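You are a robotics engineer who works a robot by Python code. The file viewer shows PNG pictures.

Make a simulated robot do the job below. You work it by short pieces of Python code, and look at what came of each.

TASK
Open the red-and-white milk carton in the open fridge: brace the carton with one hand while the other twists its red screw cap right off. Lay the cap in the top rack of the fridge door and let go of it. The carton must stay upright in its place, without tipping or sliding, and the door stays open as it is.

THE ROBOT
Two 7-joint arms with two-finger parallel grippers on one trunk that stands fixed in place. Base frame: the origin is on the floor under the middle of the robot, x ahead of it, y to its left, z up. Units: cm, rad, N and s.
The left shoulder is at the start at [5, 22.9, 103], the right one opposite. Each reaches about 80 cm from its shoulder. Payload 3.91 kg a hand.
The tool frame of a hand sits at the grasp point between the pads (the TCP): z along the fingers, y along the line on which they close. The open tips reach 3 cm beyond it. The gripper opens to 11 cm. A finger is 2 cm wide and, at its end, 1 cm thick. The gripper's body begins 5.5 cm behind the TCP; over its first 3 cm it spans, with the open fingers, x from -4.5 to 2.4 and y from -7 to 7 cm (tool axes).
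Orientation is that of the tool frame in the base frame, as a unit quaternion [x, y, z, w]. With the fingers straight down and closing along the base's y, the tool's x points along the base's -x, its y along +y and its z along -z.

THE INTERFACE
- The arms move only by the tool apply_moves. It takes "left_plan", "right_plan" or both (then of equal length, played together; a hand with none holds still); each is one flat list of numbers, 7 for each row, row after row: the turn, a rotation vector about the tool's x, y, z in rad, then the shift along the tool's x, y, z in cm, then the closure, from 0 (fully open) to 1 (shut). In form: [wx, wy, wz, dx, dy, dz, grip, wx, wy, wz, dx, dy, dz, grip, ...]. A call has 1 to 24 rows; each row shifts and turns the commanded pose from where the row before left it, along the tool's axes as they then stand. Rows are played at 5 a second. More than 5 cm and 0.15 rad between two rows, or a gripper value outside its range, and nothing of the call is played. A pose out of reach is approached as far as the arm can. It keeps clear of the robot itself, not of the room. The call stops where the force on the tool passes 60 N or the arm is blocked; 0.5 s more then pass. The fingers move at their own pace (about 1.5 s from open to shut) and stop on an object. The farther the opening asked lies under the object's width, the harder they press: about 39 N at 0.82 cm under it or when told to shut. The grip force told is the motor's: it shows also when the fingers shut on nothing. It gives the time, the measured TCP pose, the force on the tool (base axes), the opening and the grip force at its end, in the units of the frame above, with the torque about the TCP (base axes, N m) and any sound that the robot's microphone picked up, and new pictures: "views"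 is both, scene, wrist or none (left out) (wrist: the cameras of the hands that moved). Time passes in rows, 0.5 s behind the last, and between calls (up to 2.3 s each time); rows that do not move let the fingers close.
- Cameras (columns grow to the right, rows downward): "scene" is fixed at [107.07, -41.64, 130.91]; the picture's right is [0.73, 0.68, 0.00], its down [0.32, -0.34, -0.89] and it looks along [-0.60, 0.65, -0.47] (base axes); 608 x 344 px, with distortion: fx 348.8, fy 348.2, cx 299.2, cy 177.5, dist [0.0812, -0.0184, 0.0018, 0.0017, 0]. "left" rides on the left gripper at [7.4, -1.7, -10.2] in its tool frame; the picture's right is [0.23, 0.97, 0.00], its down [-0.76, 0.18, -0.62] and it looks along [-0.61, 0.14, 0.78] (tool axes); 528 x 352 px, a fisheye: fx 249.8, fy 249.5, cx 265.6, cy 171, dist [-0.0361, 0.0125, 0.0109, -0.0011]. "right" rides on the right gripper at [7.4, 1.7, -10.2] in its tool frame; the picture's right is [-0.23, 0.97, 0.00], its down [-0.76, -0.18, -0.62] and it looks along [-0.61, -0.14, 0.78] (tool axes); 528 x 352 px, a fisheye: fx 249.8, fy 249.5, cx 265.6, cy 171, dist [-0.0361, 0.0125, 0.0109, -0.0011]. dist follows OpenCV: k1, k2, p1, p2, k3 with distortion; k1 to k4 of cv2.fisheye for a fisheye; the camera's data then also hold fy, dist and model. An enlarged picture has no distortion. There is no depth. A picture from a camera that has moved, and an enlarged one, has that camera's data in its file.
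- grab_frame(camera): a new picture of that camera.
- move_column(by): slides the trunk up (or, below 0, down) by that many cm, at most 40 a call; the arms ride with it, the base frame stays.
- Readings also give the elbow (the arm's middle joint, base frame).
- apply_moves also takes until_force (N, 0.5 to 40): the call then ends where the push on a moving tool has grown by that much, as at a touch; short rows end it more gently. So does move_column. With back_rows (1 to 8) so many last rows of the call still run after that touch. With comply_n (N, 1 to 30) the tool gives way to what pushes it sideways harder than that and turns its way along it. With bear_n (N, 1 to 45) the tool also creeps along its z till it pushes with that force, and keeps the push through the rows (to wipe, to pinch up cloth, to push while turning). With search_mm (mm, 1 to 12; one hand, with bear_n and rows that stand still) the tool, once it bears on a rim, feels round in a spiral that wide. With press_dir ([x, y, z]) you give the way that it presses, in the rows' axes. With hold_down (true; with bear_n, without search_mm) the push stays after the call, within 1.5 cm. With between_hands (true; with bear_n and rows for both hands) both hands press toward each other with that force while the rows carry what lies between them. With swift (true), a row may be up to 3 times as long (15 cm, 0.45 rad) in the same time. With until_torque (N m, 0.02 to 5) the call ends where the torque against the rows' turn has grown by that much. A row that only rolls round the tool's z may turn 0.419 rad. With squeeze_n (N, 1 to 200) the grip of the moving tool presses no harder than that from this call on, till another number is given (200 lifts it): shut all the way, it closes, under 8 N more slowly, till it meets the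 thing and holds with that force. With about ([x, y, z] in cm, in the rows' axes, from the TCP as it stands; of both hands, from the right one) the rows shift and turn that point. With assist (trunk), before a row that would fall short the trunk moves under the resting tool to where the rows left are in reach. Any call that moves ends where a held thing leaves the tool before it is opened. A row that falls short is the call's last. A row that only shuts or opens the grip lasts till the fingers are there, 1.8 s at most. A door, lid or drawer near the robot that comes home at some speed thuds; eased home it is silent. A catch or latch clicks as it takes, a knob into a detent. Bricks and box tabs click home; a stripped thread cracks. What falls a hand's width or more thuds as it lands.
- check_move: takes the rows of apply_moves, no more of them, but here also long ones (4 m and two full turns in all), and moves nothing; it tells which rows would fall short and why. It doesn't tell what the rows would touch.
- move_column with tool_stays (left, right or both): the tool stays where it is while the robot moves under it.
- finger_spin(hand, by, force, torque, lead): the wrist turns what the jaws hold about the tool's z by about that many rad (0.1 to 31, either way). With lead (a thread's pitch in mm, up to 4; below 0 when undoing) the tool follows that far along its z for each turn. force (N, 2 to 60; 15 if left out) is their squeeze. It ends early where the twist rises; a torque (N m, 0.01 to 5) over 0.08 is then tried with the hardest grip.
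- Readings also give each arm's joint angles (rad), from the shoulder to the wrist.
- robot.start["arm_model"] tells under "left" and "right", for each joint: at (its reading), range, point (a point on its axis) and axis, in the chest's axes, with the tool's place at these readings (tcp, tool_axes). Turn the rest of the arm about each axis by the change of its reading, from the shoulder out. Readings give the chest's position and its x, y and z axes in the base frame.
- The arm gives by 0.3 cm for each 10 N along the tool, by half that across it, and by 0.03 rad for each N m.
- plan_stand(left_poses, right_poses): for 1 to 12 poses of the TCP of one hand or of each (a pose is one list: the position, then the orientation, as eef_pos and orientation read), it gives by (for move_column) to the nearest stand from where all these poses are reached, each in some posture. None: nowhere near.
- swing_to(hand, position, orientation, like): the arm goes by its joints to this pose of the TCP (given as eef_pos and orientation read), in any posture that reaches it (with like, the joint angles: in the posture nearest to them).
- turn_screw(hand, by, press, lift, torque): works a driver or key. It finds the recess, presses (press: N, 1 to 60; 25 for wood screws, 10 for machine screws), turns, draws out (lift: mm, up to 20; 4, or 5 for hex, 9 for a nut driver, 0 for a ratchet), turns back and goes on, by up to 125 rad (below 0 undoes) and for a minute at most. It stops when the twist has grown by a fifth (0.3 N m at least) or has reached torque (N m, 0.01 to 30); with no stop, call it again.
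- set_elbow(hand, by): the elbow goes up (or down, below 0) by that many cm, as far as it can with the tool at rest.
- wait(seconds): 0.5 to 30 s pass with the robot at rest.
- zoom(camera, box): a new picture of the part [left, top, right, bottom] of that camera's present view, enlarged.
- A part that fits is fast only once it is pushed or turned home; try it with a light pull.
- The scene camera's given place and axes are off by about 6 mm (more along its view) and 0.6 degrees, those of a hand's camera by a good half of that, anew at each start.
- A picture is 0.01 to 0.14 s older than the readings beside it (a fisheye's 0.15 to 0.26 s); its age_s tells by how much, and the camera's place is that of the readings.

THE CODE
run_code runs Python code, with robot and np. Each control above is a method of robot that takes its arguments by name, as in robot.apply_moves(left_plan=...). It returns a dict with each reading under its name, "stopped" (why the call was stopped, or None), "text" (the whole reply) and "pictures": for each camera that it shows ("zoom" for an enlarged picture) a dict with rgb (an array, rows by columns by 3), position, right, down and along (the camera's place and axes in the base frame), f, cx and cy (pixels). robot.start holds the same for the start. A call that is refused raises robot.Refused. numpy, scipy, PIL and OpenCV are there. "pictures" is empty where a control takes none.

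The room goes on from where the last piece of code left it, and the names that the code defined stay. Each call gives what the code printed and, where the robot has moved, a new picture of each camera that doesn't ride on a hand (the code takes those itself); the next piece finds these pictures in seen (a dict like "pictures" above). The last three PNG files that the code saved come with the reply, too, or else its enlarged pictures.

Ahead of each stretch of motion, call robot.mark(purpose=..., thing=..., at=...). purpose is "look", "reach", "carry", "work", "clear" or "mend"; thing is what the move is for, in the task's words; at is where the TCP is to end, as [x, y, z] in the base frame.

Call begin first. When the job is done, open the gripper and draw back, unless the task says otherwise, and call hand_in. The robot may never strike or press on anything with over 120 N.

Request:
begin()

```text
The code runs in /workdir/runs/start0.
time: 0.0
left_eef_pos: [31.84, 26.92, 114.45]
left_orientation: [-0.002, 1.0, 0.0, 0.001]
left_wrist_force: [-0.2, -0.6, 0.7]
left_torque: [0.0, -0.01, -0.03]
left_opening: 10.99
left_grip_force: 0.0
left_joint angles: [-0.164, 2.292, 0.826, 1.812, -0.703, 1.84, -2.4]
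left_elbow: [9.85, 45.14, 123.93]
right_eef_pos: [47.75, -5.94, 114.57]
right_orientation: [0.0, 1.0, 0.001, 0.001]
right_wrist_force: [-1.0, -0.1, 0.3]
right_torque: [-0.05, 0.0, 0.0]
right_opening: 11.02
right_grip_force: 0.1
right_joint angles: [2.152, 0.185, -1.489, 1.019, -1.15, 2.009, -2.187]
right_elbow: [30.95, -26.62, 120.21]
trunk travel left (down, up): [-25.0, 25.3]
chest position: [-0.02, 0.04, 102.93]
chest axes: [[1.0, 0.0004, 0.0], [-0.0004, 1.0, 0.0], [0.0, 0.0, 1.0]]
at 0 s; pictures: scene
```

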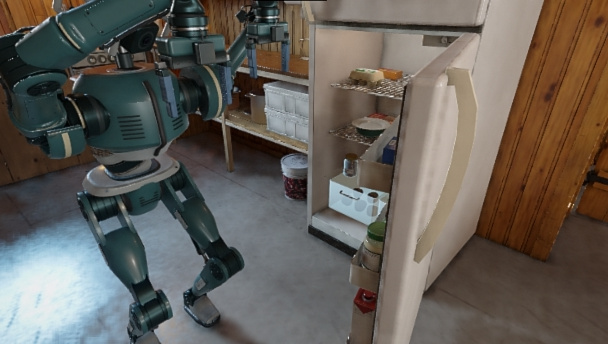

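```python
from PIL import Image
import json
print(robot.start.keys())
print(robot.start["arm_model"])
def save(p,name,s=2):
    im=Image.fromarray(p['rgb'].astype(np.uint8))
    im=im.resize((im.width*s,im.height*s),Image.LANCZOS); im.save(name)
r=robot.grab_frame(camera='left'); print(r['text']); L0=r['pictures']['left']; save(L0,'l.png')
r=robot.grab_frame(camera='right'); R0=r['pictures']['right']; save(R0,'r.png')
r=robot.zoom(camera='scene',box=[290,0,510,344]); Z0=r['pictures']['zoom']; save(Z0,'z.png',1)
print({k:v for k,v in Z0.items() if k!='rgb'},Z0['rgb'].shape)
print({k:v for k,v in L0.items() if k!='rgb'})
```

```text
dict_keys(['stopped', 'text', 'time', 'left_eef_pos', 'left_orientation', 'left_wrist_force', 'left_torque', 'left_opening', 'left_grip_force', 'left_joint angles', 'left_elbow', 'right_eef_pos', 'right_orientation', 'right_wrist_force', 'right_torque', 'right_opening', 'right_grip_force', 'right_joint angles', 'right_elbow', 'trunk travel left (down, up)', 'chest position', 'chest axes', 'pictures', 'arm_model'])
{'left': {'at': [-0.16371, 2.29109, 0.82537, 1.812, -0.70284, 1.83923, -2.39948], 'range': [[-1.15192, 2.96706], [-0.40143, 2.56563], [-2.56563, 2.56563], [0.03491, 2.51327], [-2.86234, 2.86234], [-2.00713, 2.00713], [-3.00197, 3.00197]], 'point': [[5.0, 16.46, 0.0], [5.0, 22.9, 0.0], [6.0, 29.89, 6.05], [9.85, 45.23, 21.04], [17.26, 40.22, 25.07], [31.77, 26.96, 30.5], [31.78, 26.95, 25.0]], 'axis': [[0.0, -1.0, 0.0], [0.9866, 0.0, -0.163], [-0.1075, -0.7516, -0.6508], [0.6418, 0.4474, -0.6228], [-0.7116, 0.6501, -0.2663], [0.6744, 0.7384, 0.0003], [-0.001, 0.0005, 1.0]], 'slides': [False, False, False, False, False, False, False], 'tcp': [31.79, 26.95, 11.5], 'tool_axes': [[-1.0, -0.002, -0.001], [-0.002, 1.0, -0.0005], [0.001, -0.0005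, -1.0]]}, 'right': {'at': [2.15129, 0.18553, -1.48842, 1.01962, -1.1493, 2.0094, -2.1869], 'range': [[-1.15192, 2.96706], [-0.40143, 2.56563], [-2.56563, 2.56563], [0.03491, 2.51327], [-2.86234, 2.86234], [-2.00713, 2.00713], [-3.00197, 3.00197]], 'point': [[5.0, -16.46, 0.0], [5.0, -22.9, 0.0], [12.64, -24.62, 5.01], [30.69, -26.66, 17.05], [37.0, -20.92, 21.89], [47.67, -5.86, 30.59], [47.68, -5.86, 25.09]], 'axis': [[0.0, -1.0, 0.0], [0.5484, 0.0, -0.8362], [0.8218, -0.1844, 0.539], [-0.5593, -0.0808, 0.825], [0.523, 0.7378, 0.4268], [-0.8157, 0.5784, -0.0004], [0.0017, 0.0016, -1.0]], 'slides': [False, False, False, False, False, False, False], 'tcp': [47.7, -5.83, 11.59], 'tool_axes': [[-1.0, 0.0007, -0.0017], [0.0007, 1.0, 0.0016], [0.0017, 0.0016, -1.0]]}}
taken
{'position': array([107.07, -41.64, 130.91]), 'right': array([0.7342, 0.6789, 0.    ]), 'down': array([ 0.3158, -0.3416, -0.8852]), 'along': array([-0.601 ,  0.6499, -0.4652]), 'f': 356.2, 'cx': 293.9, 'cy': 178.4, 'age_s': 0.055} (346, 608, 3)
{'position': array([ 24.19,  25.31, 124.61]), 'right': array([-0.2285,  0.9735, -0.0012]), 'down': array([0.7608, 0.1794, 0.6238]), 'along': array([ 0.6075,  0.1416, -0.7816]), 'f': 249.8, 'cx': 265.6, 'cy': 171.0, 'fy': 249.5, 'dist': array([-0.0361,  0.0125,  0.0109, -0.0011]), 'model': 'fisheye', 'age_s': 0.18}
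at 0 s; pictures: l.png, r.png, z.png
```

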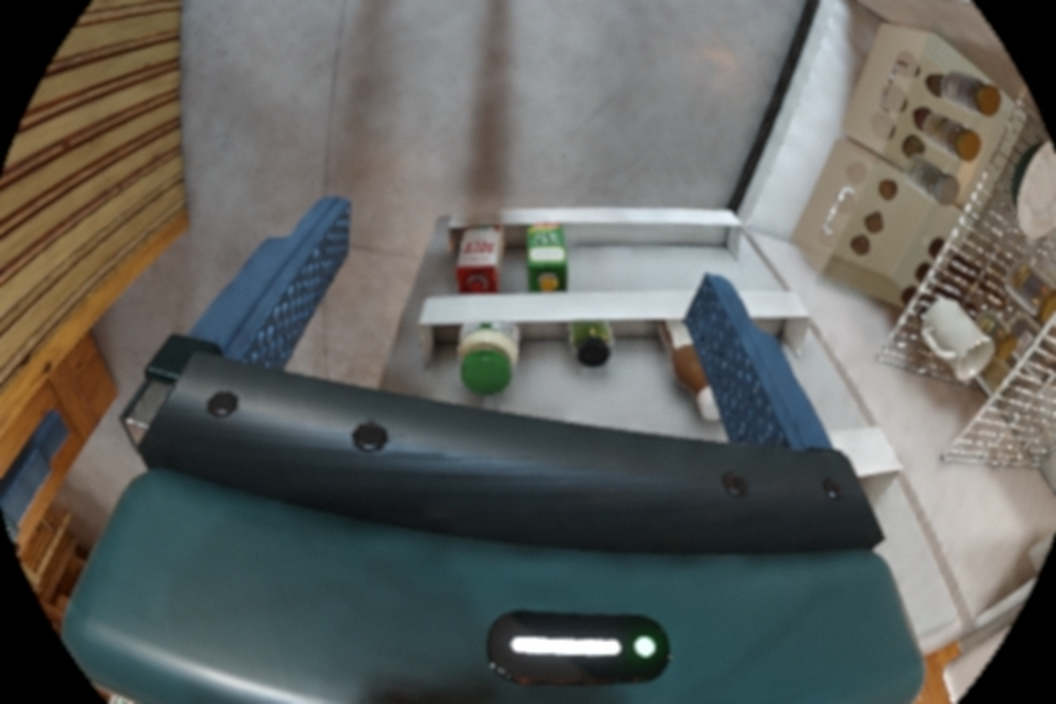

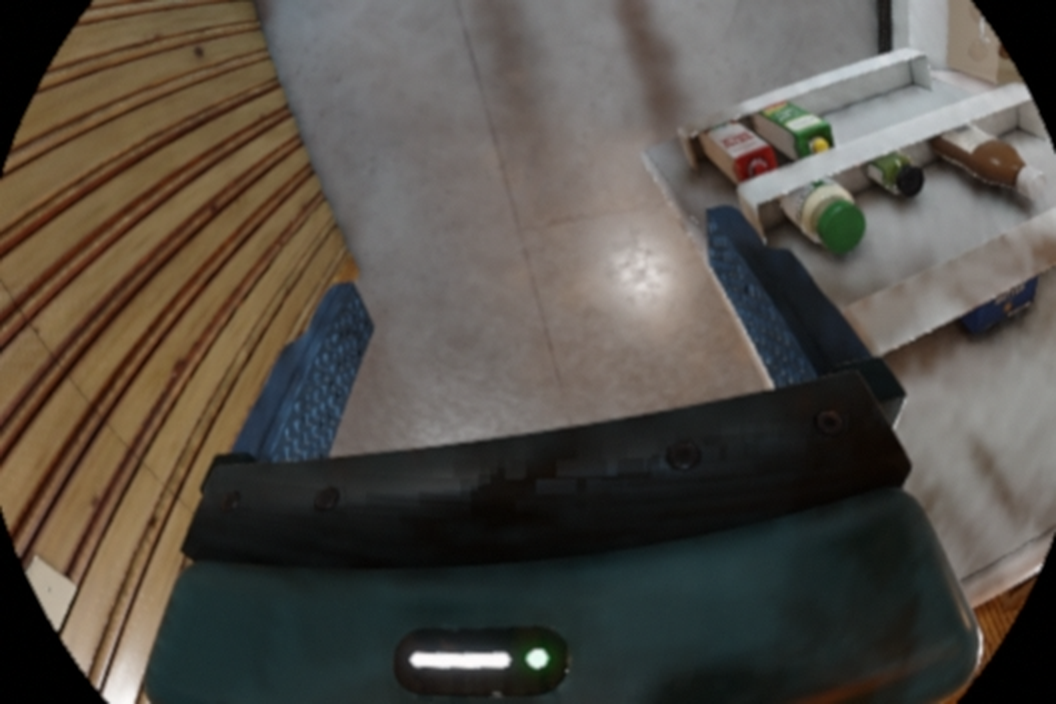

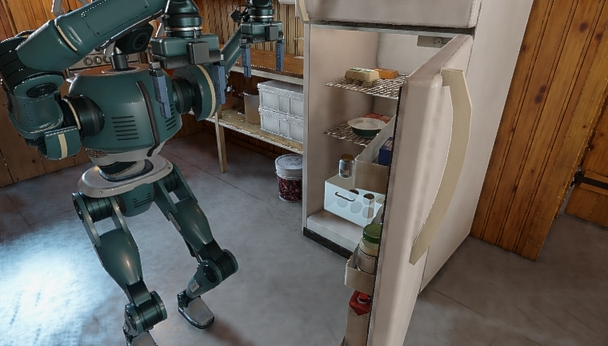

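```python
def Z(cam,box,name,s=1):
    r=robot.zoom(camera=cam,box=box); p=r['pictures']['zoom']; save(p,name,s); print(name,p['rgb'].shape,{k:v for k,v in p.items() if k!='rgb'}); return p
Zs=Z('scene',[320,240,420,344],'zs.png',2)
Zl=Z('left',[200,85,320,205],'zl.png',2)
Zr=Z('right',[325,30,465,140],'zr.png',2)
```

```text
zs.png (346, 608, 3) {'position': array([107.07, -41.64, 130.91]), 'right': array([0.7342, 0.6789, 0.    ]), 'down': array([ 0.3158, -0.3416, -0.8852]), 'along': array([-0.601 ,  0.6499, -0.4652]), 'f': 1183.0, 'cx': 67.4, 'cy': -209.3, 'age_s': 0.055}
zl.png (528, 528, 3) {'position': array([ 24.19,  25.31, 124.61]), 'right': array([-0.2285,  0.9735, -0.0012]), 'down': array([0.7608, 0.1794, 0.6238]), 'along': array([ 0.6075,  0.1416, -0.7816]), 'f': 1026.1, 'cx': 289.4, 'cy': 381.7, 'age_s': 0.18}
zr.png (528, 528, 3) {'position': array([ 40.32,  -4.22, 124.71]), 'right': array([0.2278, 0.9737, 0.0028]), 'down': array([ 0.7613, -0.1798,  0.623 ]), 'along': array([ 0.6071, -0.1398, -0.7822]), 'f': 525.4, 'cx': -128.6, 'cy': 529.8, 'age_s': 0.228}
at 0 s; pictures: zs.png, zl.png, zr.png
```

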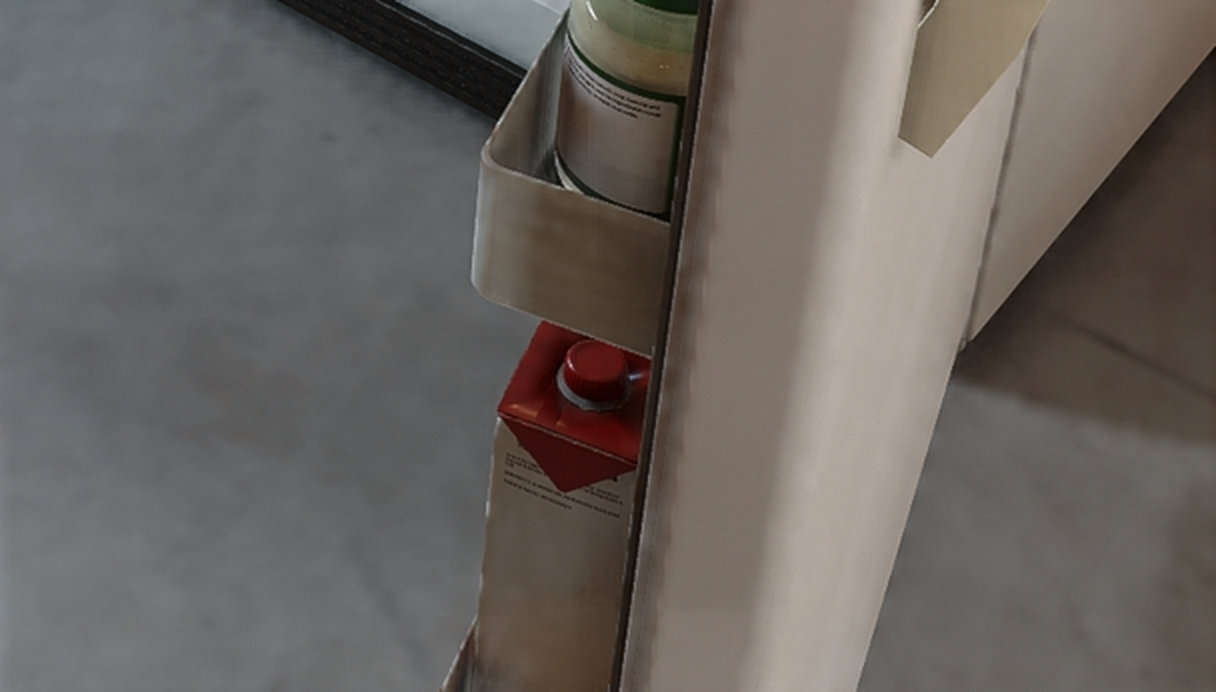

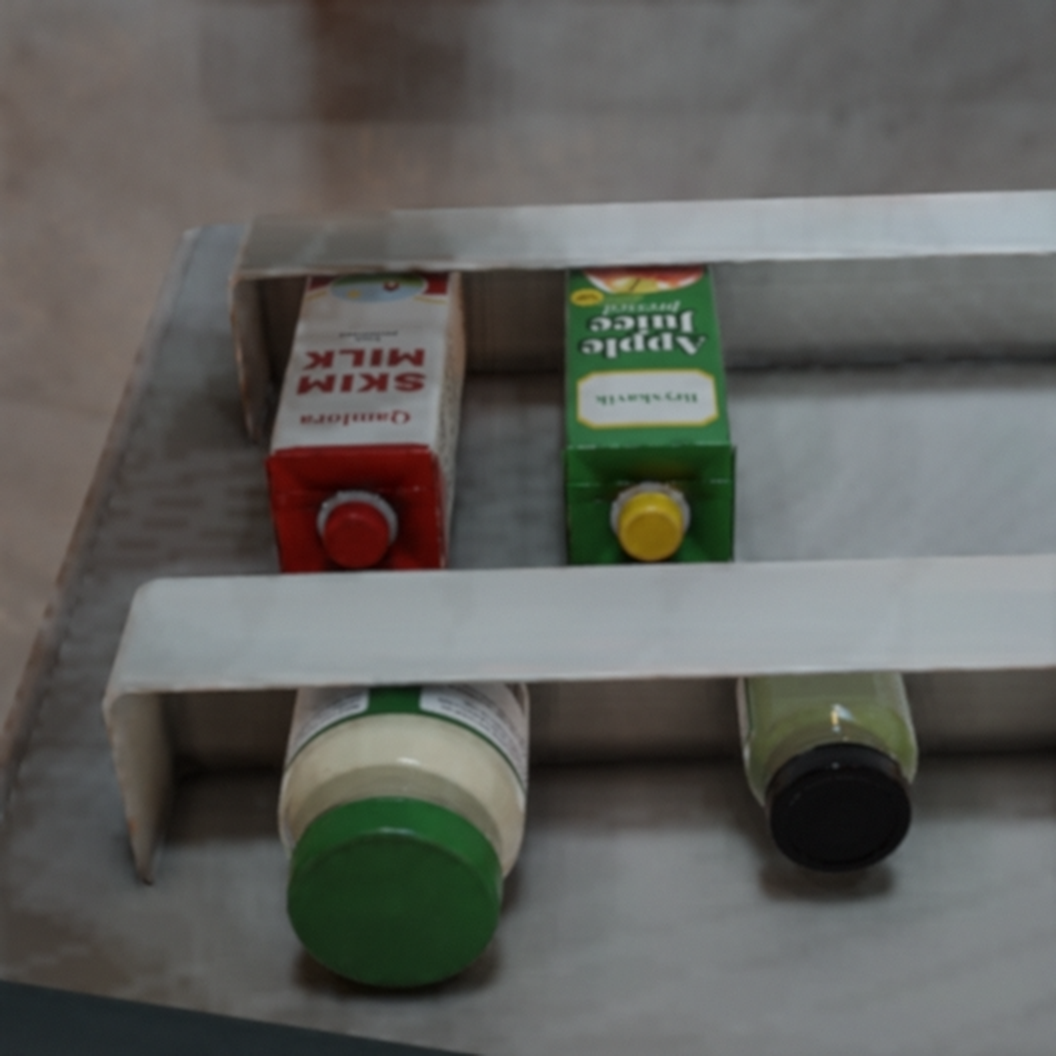

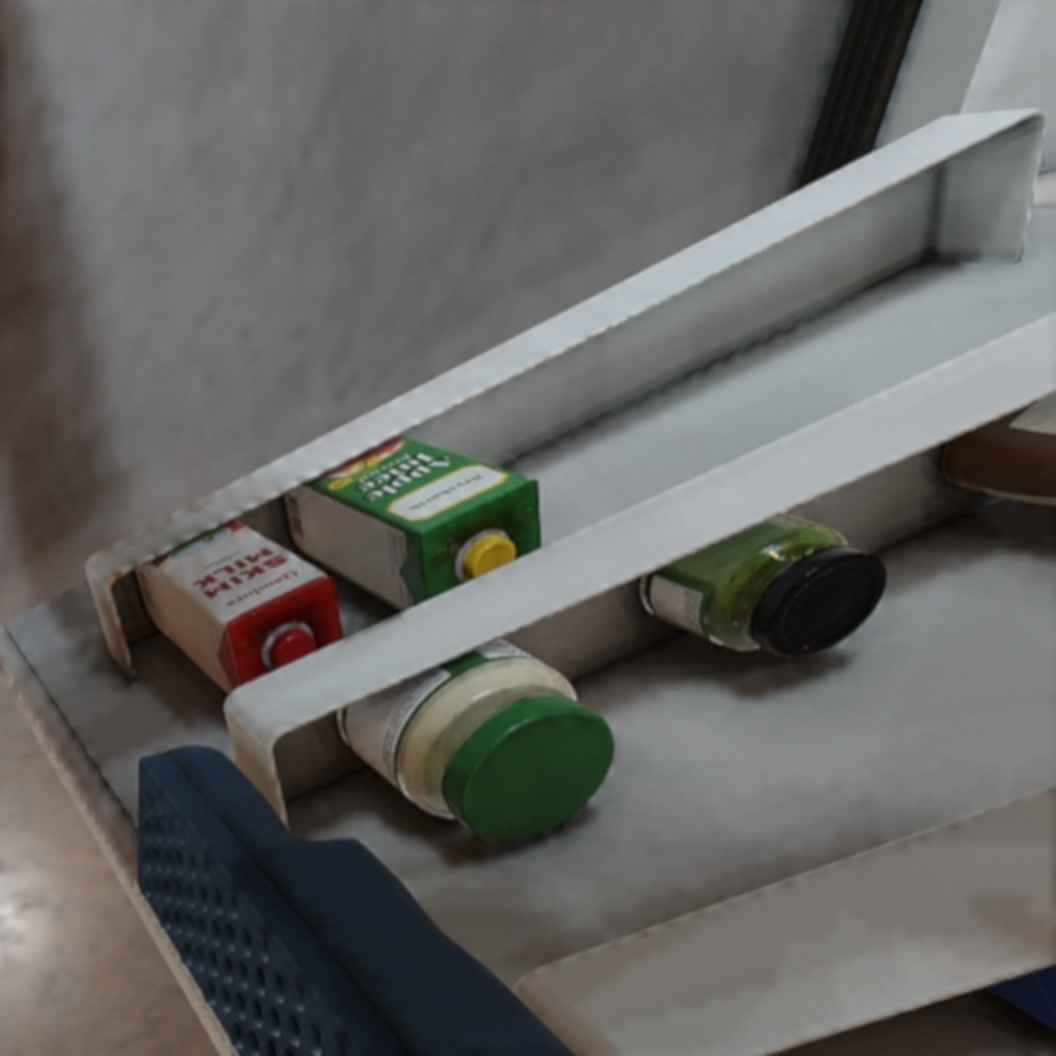

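```python
Zs2=Z('scene',[300,20,480,140],'zs2.png',2)
Zs3=Z('scene',[300,120,440,260],'zs3.png',2)
Zr2=Z('right',[380,60,528,220],'zr2.png',2)
```

```text
zs2.png (346, 608, 3) {'position': array([107.07, -41.64, 130.91]), 'right': array([0.7342, 0.6789, 0.    ]), 'down': array([ 0.3158, -0.3416, -0.8852]), 'along': array([-0.601 ,  0.6499, -0.4652]), 'f': 1014.6, 'cx': 45.7, 'cy': 452.9, 'age_s': 0.055}
zs3.png (346, 608, 3) {'position': array([107.07, -41.64, 130.91]), 'right': array([0.7342, 0.6789, 0.    ]), 'down': array([ 0.3158, -0.3416, -0.8852]), 'along': array([-0.601 ,  0.6499, -0.4652]), 'f': 862.9, 'cx': 131.3, 'cy': 142.3, 'age_s': 0.055}
zr2.png (528, 528, 3) {'position': array([ 40.32,  -4.22, 124.71]), 'right': array([0.2278, 0.9737, 0.0028]), 'down': array([ 0.7613, -0.1798,  0.623 ]), 'along': array([ 0.6071, -0.1398, -0.7822]), 'f': 212.2, 'cx': 72.7, 'cy': 455.0, 'age_s': 0.228}
at 0 s; pictures: zs2.png, zs3.png, zr2.png
```

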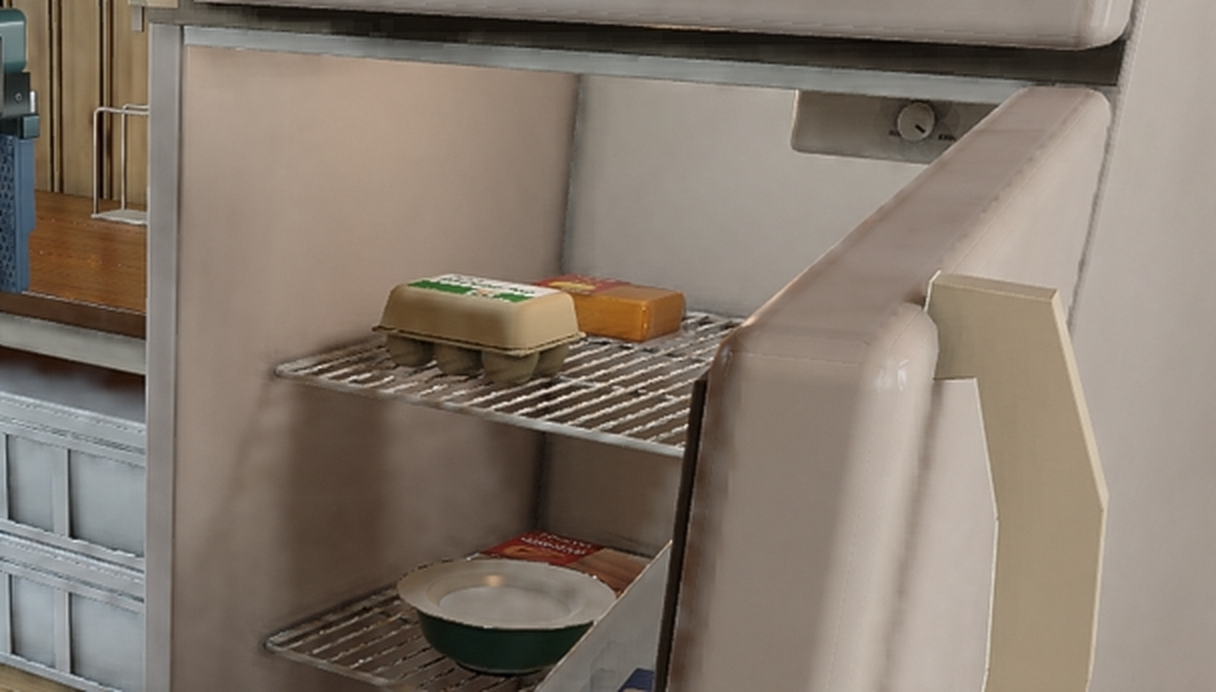

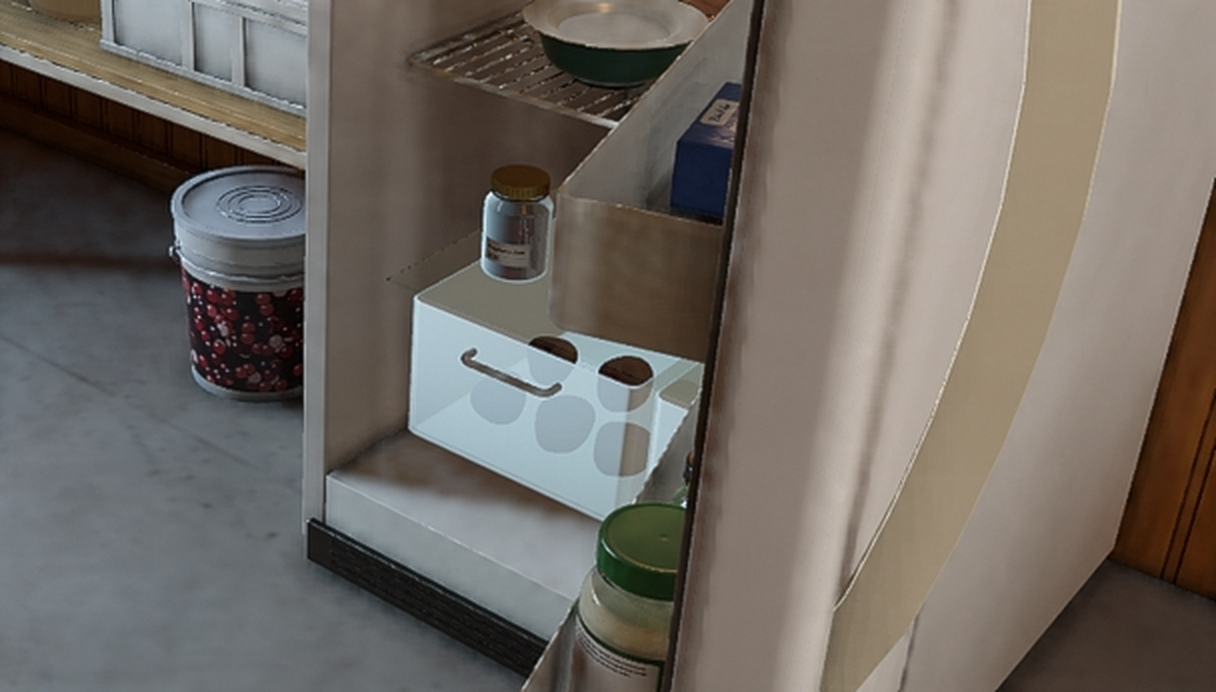

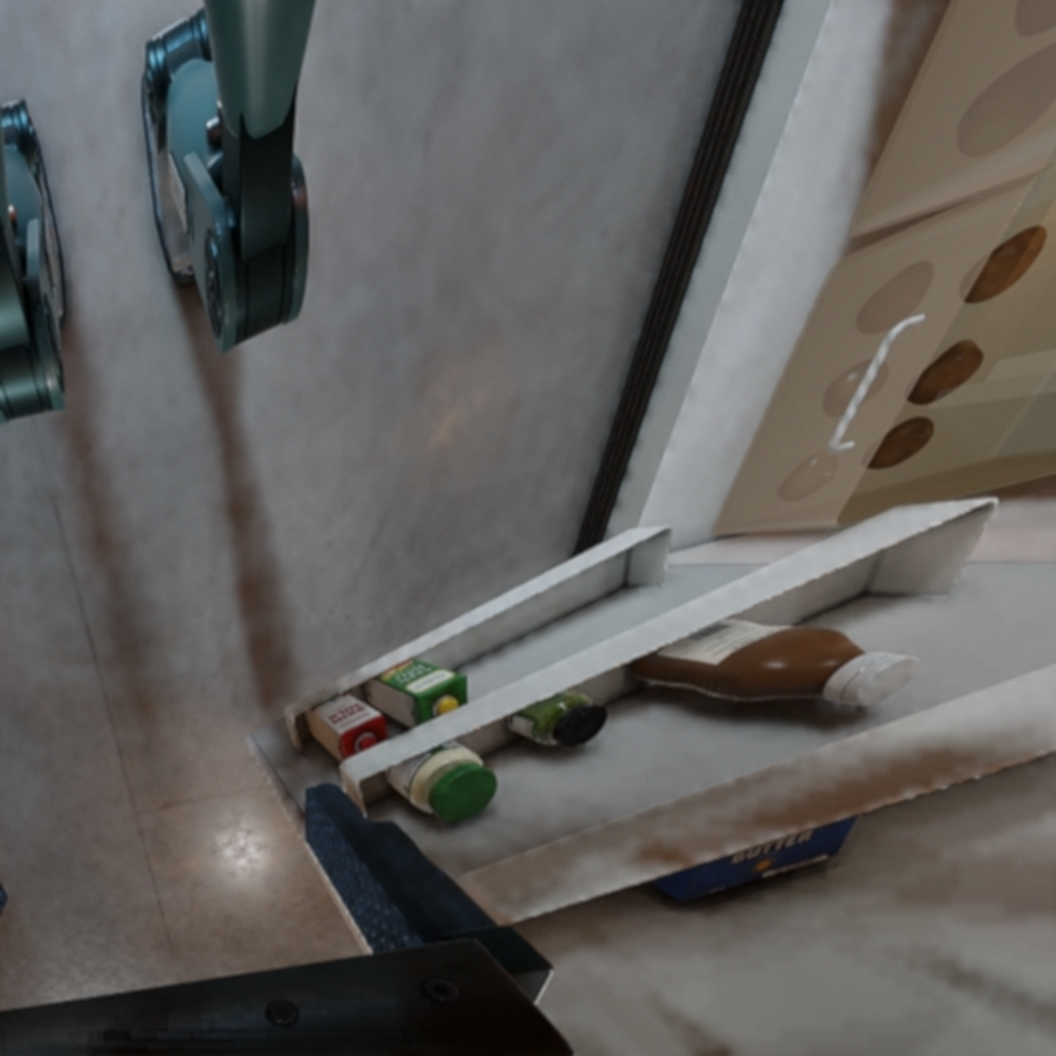

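```python
import cv2
from scipy.spatial.transform import Rotation as Rot
np.set_printoptions(precision=2,suppress=True,linewidth=160)
def ray(p,u,v,s=2):
    u=(u+0.5)/s-0.5; v=(v+0.5)/s-0.5
    f=p['f']; fy=p.get('fy',f)
    if p.get('dist') is not None and np.any(p.get('dist')):
        K=np.array([[f,0,p['cx']],[0,fy,p['cy']],[0,0,1.]])
        pt=np.array([[[u,v]]],float)
        if p.get('model')=='fisheye': x,y=cv2.fisheye.undistortPoints(pt,K,np.array(p['dist'],float))[0,0]
        else: x,y=cv2.undistortPoints(pt,K,np.array(p['dist'],float))[0,0]
    else: x=(u-p['cx'])/f; y=(v-p['cy'])/fy
    d=np.array(p['along'])+x*np.array(p['right'])+y*np.array(p['down'])
    return np.array(p['position'],float),d/np.linalg.norm(d)
def proj(p,X,s=2):
    X=np.atleast_2d(np.array(X,float))-np.array(p['position'])
    c=np.stack([X@np.array(p['right']),X@np.array(p['down']),X@np.array(p['along'])],1)
    f=p['f']; fy=p.get('fy',f)
    K=np.array([[f,0,p['cx']],[0,fy,p['cy']],[0,0,1.]])
    if p.get('dist') is not None and np.any(p.get('dist')):
        if p.get('model')=='fisheye': uv=cv2.fisheye.projectPoints(c[None],np.zeros(3),np.zeros(3),K,np.array(p['dist'],float))[0][0]
        else: uv=cv2.projectPoints(c,np.zeros(3),np.zeros(3),K,np.array(p['dist'],float))[0][:,0]
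    else: uv=np.stack([f*c[:,0]/c[:,2]+p['cx'],fy*c[:,1]/c[:,2]+p['cy']],1)
    return (uv+0.5)*s-0.5
def tri(*rs):
    A=np.zeros((3,3));b=np.zeros(3)
    for o,d in rs:
        M=np.eye(3)-np.outer(d,d);A+=M;b+=M@o
    X=np.linalg.solve(A,b)
    return X,np.array([np.linalg.norm(np.cross(X-o,d)) for o,d in rs])
def onz(r,z): o,d=r; return o+d*(z-o[2])/d[2]
print('cap top',tri(ray(Zs,596,358),ray(Zl,356,537),ray(Zr,294,645)))
print('carton top front -y corner',tri(ray(Zs,497,413),ray(Zl,268,455),ray(Zr,227,625)))
print('carton top front +y corner',tri(ray(Zs,541,321),ray(Zl,438,449),ray(Zr,333,577)))
print('mid rack top corner',tri(ray(Zs,484,152),ray(Zl,108,697),ray(Zr,276,738)))
print('mid rack bottom corner',tri(ray(Zs,474,288),ray(Zl,142,582),ray(Zr,226,700)))
print('mayo top',tri(ray(Zs3,665,538),ray(Zl,395,910),ray(Zr,538,777)))
print('juice cap',tri(ray(Zl,650,530),ray(Zr,491,553)))
print('juice top corners',tri(ray(Zl,566,449),ray(Zr,419,535)),tri(ray(Zl,734,446),ray(Zr,537,481)))
print('low rack top corner',tri(ray(Zl,232,279),ray(Zr,110,578)))
print('low rack bottom corner',tri(ray(Zl,252,217),ray(Zr,88,560)))
print('mid rack back corner',tri(ray(Zl,149,882),ray(Zr,287,826)))
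print('low rack back corner',tri(ray(Zl,249,441),ray(Zr,134,676)))
print('top rack bottom corner',tri(ray(Zs3,552,318),ray(Zr,520,985)))
print('top rack top corner',tri(ray(Zs3,560,192),ray(Zr2,505,924)))
```

```text
cap top (array([70.36, 26.84, 53.05]), array([0.51, 0.2 , 0.36]))
carton top front -y corner (array([68.33, 22.76, 51.63]), array([0.33, 0.25, 0.1 ]))
carton top front +y corner (array([66.66, 29.3 , 51.26]), array([0.09, 0.12, 0.2 ]))
mid rack top corner (array([68.68, 19.39, 68.61]), array([0.28, 0.24, 0.11]))
mid rack bottom corner (array([68.84, 19.29, 61.61]), array([0.31, 0.3 , 0.12]))
mayo top (array([70.7 , 29.95, 74.54]), array([0.16, 0.15, 0.03]))
juice cap (array([67.02, 38.2 , 53.19]), array([0.12, 0.12]))
juice top corners (array([65.24, 34.32, 51.59]), array([0.08, 0.08])) (array([63.63, 40.95, 51.52]), array([0.13, 0.13]))
low rack top corner (array([68.17, 19.08, 36.86]), array([0.08, 0.08]))
low rack bottom corner (array([68.48, 19.16, 29.57]), array([0.05, 0.05]))
mid rack back corner (array([75.05, 21.  , 69.  ]), array([1.05, 1.05]))
low rack back corner (array([76.47, 20.94, 36.77]), array([0.11, 0.11]))
top rack bottom corner (array([68.98, 19.37, 91.99]), array([0.06, 0.06]))
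top rack top corner (array([68.87, 19.3 , 98.44]), array([0.06, 0.06]))
at 0 s; pictures: none, as the robot has not moved
```

```python
def frame(yaw,pitch,roll=0):
    # tool z points at azimuth yaw, pitched down by pitch (deg); roll=0: tool x up (camera above), closing horizontal
    y=np.radians(yaw);p=np.radians(pitch)
    z=np.array([np.cos(y)*np.cos(p),np.sin(y)*np.cos(p),-np.sin(p)])
    x=np.array([np.cos(y)*np.sin(p),np.sin(y)*np.sin(p),np.cos(p)])
    R=np.stack([x,np.cross(z,x),z],1)
    return R@Rot.from_rotvec([0,0,np.radians(roll)]).as_matrix()
def pose(p,R): return [float(a) for a in p]+[float(a) for a in Rot.from_matrix(R).as_quat()]
for hand in ['left','right']:
  for P in [(70.2,26.9,52.5),(69,26,44),(67,24,46)]:
    for yaw in [-15,15,38,60]:
        for pitch in [0,20]:
            try:
                r=robot.plan_stand(**{hand+'_poses':[pose(P,frame(yaw,pitch))]})
                print(hand,P,yaw,pitch,r['text'][:150].replace('\n',' | '))
            except robot.Refused as e: print('ref',e)
```

```text
left (70.2, 26.9, 52.5) -15 0 by: -20.0
left (70.2, 26.9, 52.5) -15 20 by: -20.0
left (70.2, 26.9, 52.5) 15 0 by: -20.0
left (70.2, 26.9, 52.5) 15 20 by: -20.0
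left (70.2, 26.9, 52.5) 38 0 by: None
left (70.2, 26.9, 52.5) 38 20 by: -20.0
left (70.2, 26.9, 52.5) 60 0 by: None
left (70.2, 26.9, 52.5) 60 20 by: None
left (69, 26, 44) -15 0 by: None
left (69, 26, 44) -15 20 by: -20.0
left (69, 26, 44) 15 0 by: None
left (69, 26, 44) 15 20 by: -20.0
left (69, 26, 44) 38 0 by: None
left (69, 26, 44) 38 20 by: None
left (69, 26, 44) 60 0 by: None
left (69, 26, 44) 60 20 by: None
left (67, 24, 46) -15 0 by: -20.0
left (67, 24, 46) -15 20 by: -20.0
left (67, 24, 46) 15 0 by: -20.0
left (67, 24, 46) 15 20 by: -20.0
left (67, 24, 46) 38 0 by: None
left (67, 24, 46) 38 20 by: -20.0
left (67, 24, 46) 60 0 by: None
left (67, 24, 46) 60 20 by: None
right (70.2, 26.9, 52.5) -15 0 by: None
right (70.2, 26.9, 52.5) -15 20 by: None
right (70.2, 26.9, 52.5) 15 0 by: None
right (70.2, 26.9, 52.5) 15 20 by: None
right (70.2, 26.9, 52.5) 38 0 by: None
right (70.2, 26.9, 52.5) 38 20 by: None
right (70.2, 26.9, 52.5) 60 0 by: None
right (70.2, 26.9, 52.5) 60 20 by: None
right (69, 26, 44) -15 0 by: None
right (69, 26, 44) -15 20 by: None
right (69, 26, 44) 15 0 by: None
right (69, 26, 44) 15 20 by: None
right (69, 26, 44) 38 0 by: None
right (69, 26, 44) 38 20 by: None
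right (69, 26, 44) 60 0 by: None
right (69, 26, 44) 60 20 by: None
right (67, 24, 46) -15 0 by: None
right (67, 24, 46) -15 20 by: None
right (67, 24, 46) 15 0 by: None
right (67, 24, 46) 15 20 by: None
right (67, 24, 46) 38 0 by: None
right (67, 24, 46) 38 20 by: None
right (67, 24, 46) 60 0 by: None
right (67, 24, 46) 60 20 by: None
at 0 s; pictures: scene
```

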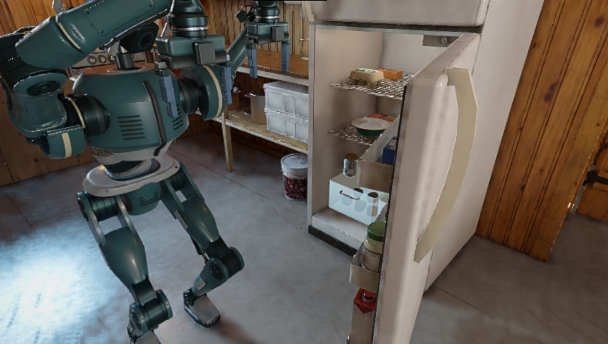

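```python
Zl2=Z('left',[400,10,528,240],'zl2.png',2)
Zl3=Z('left',[300,80,470,260],'zl3.png',2)
```

```text
zl2.png (528, 528, 3) {'position': array([ 24.19,  25.31, 124.61]), 'right': array([-0.23,  0.97, -0.  ]), 'down': array([0.76, 0.18, 0.62]), 'along': array([ 0.61,  0.14, -0.78]), 'f': 200.0, 'cx': 98.9, 'cy': 428.8, 'age_s': 0.18}
zl3.png (528, 528, 3) {'position': array([ 24.19,  25.31, 124.61]), 'right': array([-0.23,  0.97, -0.  ]), 'down': array([0.76, 0.18, 0.62]), 'along': array([ 0.61,  0.14, -0.78]), 'f': 509.4, 'cx': -70.8, 'cy': 267.2, 'age_s': 0.18}
at 0 s; pictures: zl2.png, zl3.png
```

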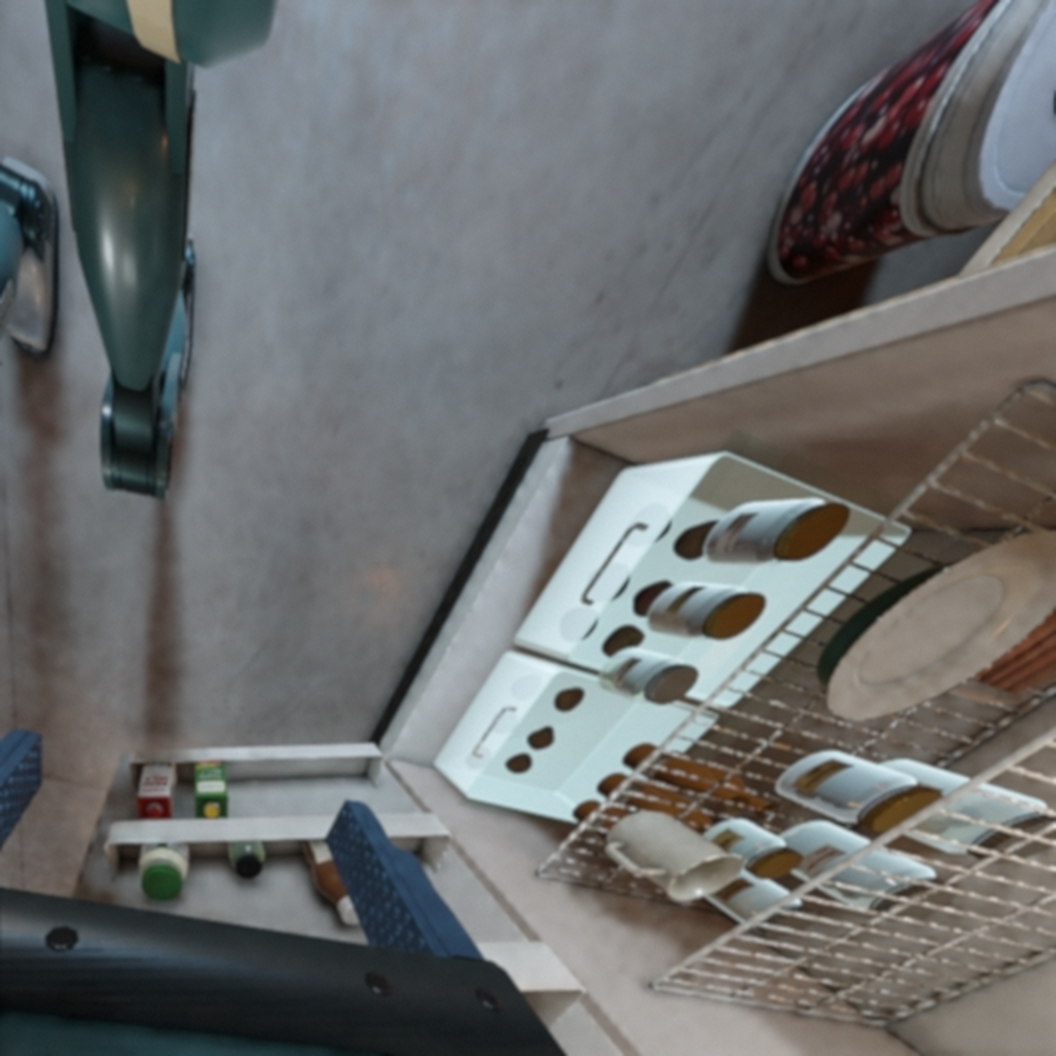

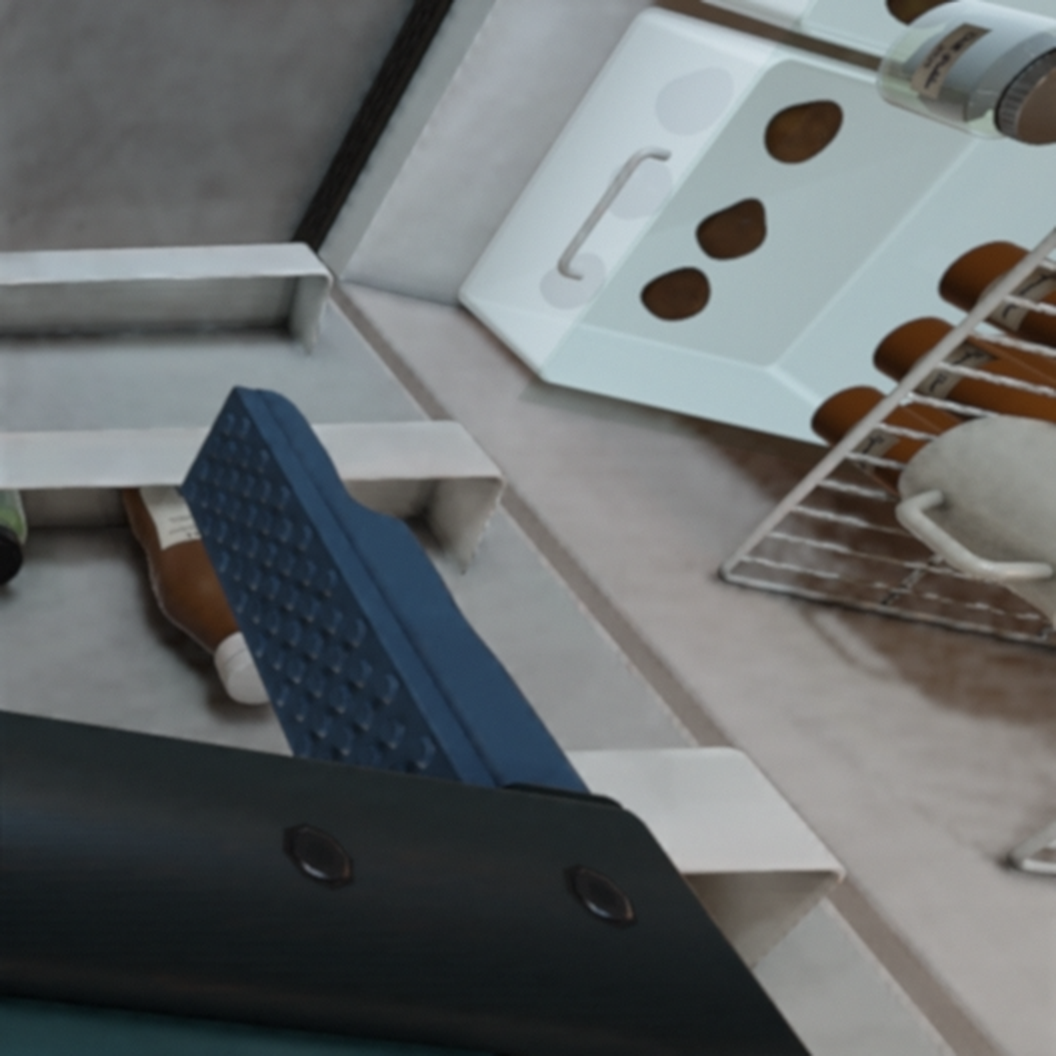

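```python
S=np.array([5,-22.9,77.93]); C=np.array([68.3,22.8,50.5])
d=C-S; print(np.linalg.norm(d)); d/=np.linalg.norm(d)
yaw=np.degrees(np.arctan2(d[1],d[0])); pit=np.degrees(-np.arcsin(d[2])); print(yaw,pit)
def rel(p0,R0,p1,R1,g=0):
    return list(Rot.from_matrix(R0.T@R1).as_rotvec())+list(R0.T@(np.array(p1)-p0))+[g]
st=robot.start
pR=np.array(st['right_eef_pos']);RR=Rot.from_quat(st['right_orientation']).as_matrix()
for D in [70,74,76,78,79,80,82]:
    P=S+D*d
    r=robot.plan_stand(right_poses=[pose(P,frame(yaw,pit))]); print(D,P,r['text'])
for D in [76,80,83]:
    P=S+D*d
    r=robot.check_move(right_plan=[float(a) for a in rel(pR,RR,P,frame(yaw,pit))]); print(D,r['text'])
```

```text
82.75134379573542
35.82773733057923 19.358325220060877
70 [58.55 15.76 54.73] by: -20.0
74 [61.61 17.97 53.4 ] by: -20.0
76 [63.14 19.07 52.74] by: None
78 [64.67 20.18 52.07] by: None
79 [65.43 20.73 51.74] by: None
80 [66.2  21.28 51.41] by: None
82 [67.73 22.39 50.75] by: None
76 right hand would fall short: row 1 (row 1: the arm is stretched; short by 9.9 cm and 0.384 rad; the last pose is in reach with the trunk moved by -20.0 cm; with assist the robot looks for a place from which the rows are in reach)
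80 right hand would fall short: row 1 (row 1: the arm is stretched; short by 14.8 cm and 0.541 rad; no clear posture reaches the last pose from here; with assist the robot looks for a place from which the rows are in reach)
83 right hand would fall short: row 1 (row 1: joint 2 at its end (1 is at the shoulder); short by 18.8 cm and 0.681 rad; no clear posture reaches the last pose from here; with assist the robot looks for a place from which the rows are in reach)
at 0 s; pictures: scene
```

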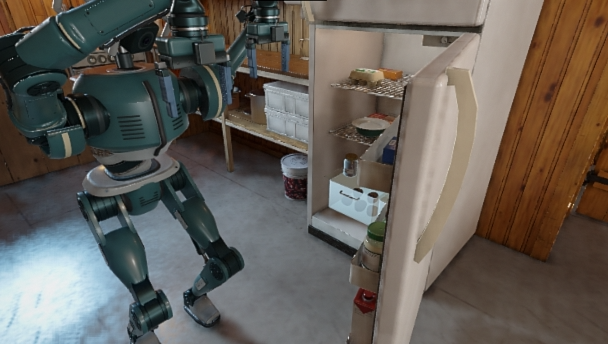

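```python
from scipy.optimize import minimize, least_squares
AM=robot.start['arm_model']
def fk(hand,q,ch=(0,0,77.93),allp=False):
    m=AM[hand]; R=np.eye(3); t=np.zeros(3); pts=[]
    for i in range(7):
        a=np.array(m['axis'][i]);a=a/np.linalg.norm(a);p=np.array(m['point'][i])
        pts.append(R@p+t+ch)
        Ri=Rot.from_rotvec(a*(q[i]-m['at'][i])).as_matrix()
        t=t+R@(p-Ri@p); R=R@Ri
    P=R@np.array(m['tcp'])+t+ch; Rt=R@np.array(m['tool_axes']).T
    return (P,Rt,np.array(pts)) if allp else (P,Rt)
print(fk('right',st['right_joint angles'],st['chest position']))
rng=np.random.default_rng(0)
def best(hand,tip,target,margin=0.0):
    rg=np.array(AM[hand]['range']); b=[(a+margin,c-margin) for a,c in rg]; out=[]
    for k in range(12):
        q0=rng.uniform(rg[:,0],rg[:,1])*0.4; q0[0]=1.2;q0[1]=-0.2;q0[3]=0.3
        def f(q):
            P,R=fk(hand,q); return np.linalg.norm(P+R@tip-target)
        r=minimize(f,q0,bounds=b,method='SLSQP'); out.append((r.fun,r.x))
    out.sort(key=lambda a:a[0]); return out[0]
T=np.array([68.33,22.76,51.6]); far=T+d*5
for tip in [(0,0,0),(0,0,3),(0,5.5,3),(1,6.5,3)]:
  for mg in [0,0.05]:
    e,q=best('right',np.array(tip,float),far,mg); print(tip,mg,'beyond corner by',round(5-e,2),q)
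for D in [76,77,78,79,80]:
    P=S+D*d+[0,0,25]
    r=robot.check_move(right_plan=[float(a) for a in rel(pR,RR,P,frame(yaw+6,pit))]); print(D,r['text'])
```

```text
(array([ 47.7 ,  -5.78, 114.54]), array([[-1.,  0.,  0.],
       [ 0.,  1.,  0.],
       [-0.,  0., -1.]]))
(0, 0, 0) 0 beyond corner by -2.61 [ 1.18 -0.4  -1.57  0.32 -0.01 -0.07  1.12]
(0, 0, 0) 0.05 beyond corner by -2.96 [ 1.18 -0.35 -1.57  0.4  -0.01 -0.07  0.94]
(0, 0, 3) 0 beyond corner by 0.39 [ 1.18 -0.4  -1.57  0.32 -0.01 -0.07  1.09]
(0, 0, 3) 0.05 beyond corner by 0.04 [ 1.18 -0.35 -1.57  0.4  -0.01 -0.07  0.95]
(0, 5.5, 3) 0 beyond corner by 1.07 [ 1.18 -0.4  -1.57  0.32  0.91 -0.28  1.79]
(0, 5.5, 3) 0.05 beyond corner by 0.72 [ 1.18 -0.35 -1.57  0.4  -1.74 -0.23  1.3 ]
(1, 6.5, 3) 0 beyond corner by 1.35 [ 1.18 -0.4  -1.57  0.32  2.86 -0.23  1.79]
(1, 6.5, 3) 0.05 beyond corner by 1.01 [ 1.18 -0.35 -1.57  0.4   2.81 -0.23  1.8 ]
76 every row is in reach
77 every row is in reach
78 every row is in reach
79 every row is in reach
80 every row is in reach
at 0 s; pictures: scene
```

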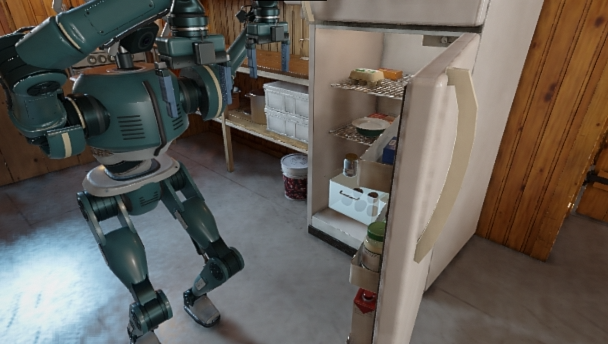

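```python
for D in [80,80.5,81,81.5,82,83,84]:
    P=S+D*d+[0,0,25]
    r=robot.check_move(right_plan=[float(a) for a in rel(pR,RR,P,frame(yaw+6,pit))]); print(D,r['text'])
# level with the shoulder: sinking of the trunk cannot help there
for D in [78,79,79.5,80,80.5,81,82]:
    dd=np.array([np.cos(np.radians(33.5)),np.sin(np.radians(33.5)),0])
    P=S+D*dd+[0,0,25]
    r=robot.check_move(right_plan=[float(a) for a in rel(pR,RR,P,frame(33.5+6,0))]); print('level',D,r['text'])
print(r.keys())
```

```text
80 every row is in reach
80.5 right hand would fall short: row 1 (row 1: joint 2 at its end (1 is at the shoulder); short by 0.9 cm and 0.035 rad; the last pose is in reach with the trunk moved by -5.0 cm; with assist the robot looks for a place from which the rows are in reach)
81 right hand would fall short: row 1 (row 1: joint 2 at its end (1 is at the shoulder); short by 1.5 cm and 0.07 rad; the last pose is in reach with the trunk moved by -5.0 cm; with assist the robot looks for a place from which the rows are in reach)
81.5 right hand would fall short: row 1 (row 1: joint 2 at its end (1 is at the shoulder); short by 2.1 cm and 0.105 rad; the last pose is in reach with the trunk moved by -10.0 cm; with assist the robot looks for a place from which the rows are in reach)
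82 right hand would fall short: row 1 (row 1: joint 2 at its end (1 is at the shoulder); short by 2.8 cm and 0.14 rad; the last pose is in reach with the trunk moved by -10.0 cm; with assist the robot looks for a place from which the rows are in reach)
83 right hand would fall short: row 1 (row 1: joint 2 at its end (1 is at the shoulder); short by 4.2 cm and 0.209 rad; the last pose is in reach with the trunk moved by -15.0 cm; with assist the robot looks for a place from which the rows are in reach)
84 right hand would fall short: row 1 (row 1: joint 2 at its end (1 is at the shoulder); short by 5.7 cm and 0.279 rad; no clear posture reaches the last pose from here; with assist the robot looks for a place from which the rows are in reach)
level 78 every row is in reach
level 79 every row is in reach
level 79.5 every row is in reach
level 80 every row is in reach
level 80.5 right hand would fall short: row 1 (row 1: joint 2 at its end (1 is at the shoulder); short by 0.7 cm and 0.035 rad; no clear posture reaches the last pose from here; with assist the robot looks for a place from which the rows are in reach)
level 81 right hand would fall short: row 1 (row 1: joint 2 at its end (1 is at the shoulder); short by 1.4 cm and 0.087 rad; no clear posture reaches the last pose from here; with assist the robot looks for a place from which the rows are in reach)
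level 82 right hand would fall short: row 1 (row 1: joint 2 at its end (1 is at the shoulder); short by 2.8 cm and 0.175 rad; no clear posture reaches the last pose from here; with assist the robot looks for a place from which the rows are in reach)
dict_keys(['stopped', 'text', 'right hand would fall short', 'pictures'])
at 0 s; pictures: scene
```

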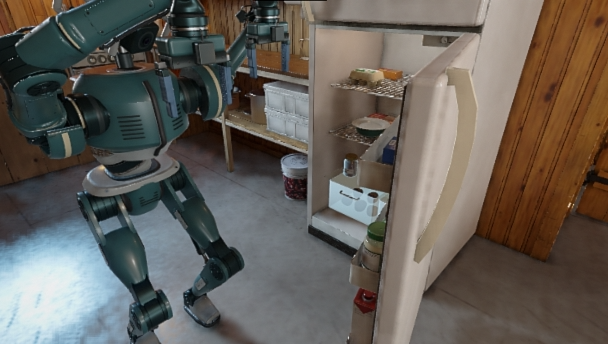

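```python
Zg=Z('scene',[120,0,260,125],'zg.png',2)
Zg2=Z('scene',[205,0,305,110],'zg2.png',2)
Zc=Z('scene',[335,280,395,314],'zc.png',2)
SC=robot.start['pictures']['scene']
print('fridge floor corner',onz(ray(Zs3,308,557),0), onz(ray(Zs3,530,678),0))
print('door top', tri(ray(Zl3,841,875),ray(Zs2,670,542)))
print('low rack far top corner',tri(ray(Zl3,331,276),ray(Zr,1042,114)))
print('mid rack far top corner',tri(ray(Zl3,501,477),ray(Zr2,996,501)))
```

```text
zg.png (346, 608, 3) {'position': array([107.07, -41.64, 130.91]), 'right': array([0.73, 0.68, 0.  ]), 'down': array([ 0.32, -0.34, -0.89]), 'along': array([-0.6 ,  0.65, -0.47]), 'f': 979.8, 'cx': 605.5, 'cy': 491.0, 'age_s': 0.055}
zg2.png (346, 608, 3) {'position': array([107.07, -41.64, 130.91]), 'right': array([0.73, 0.68, 0.  ]), 'down': array([ 0.32, -0.34, -0.89]), 'along': array([-0.6 ,  0.65, -0.47]), 'f': 1120.6, 'cx': 445.1, 'cy': 561.6, 'age_s': 0.055}
zc.png (346, 608, 3) {'position': array([107.07, -41.64, 130.91]), 'right': array([0.73, 0.68, 0.  ]), 'down': array([ 0.32, -0.34, -0.89]), 'along': array([-0.6 ,  0.65, -0.47]), 'f': 3584.4, 'cx': -361.9, 'cy': -1039.5, 'age_s': 0.055}
fridge floor corner [-8.14 91.24  0.  ] [25.48 91.31  0.  ]
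door top (array([51.42, 73.22, 96.12]), array([3.93, 3.93]))
low rack far top corner (array([53.71, 77.47, 35.19]), array([0.23, 0.23]))
mid rack far top corner (array([53.65, 77.29, 67.85]), array([0.29, 0.29]))
at 0 s; pictures: zg.png, zg2.png, zc.png
```

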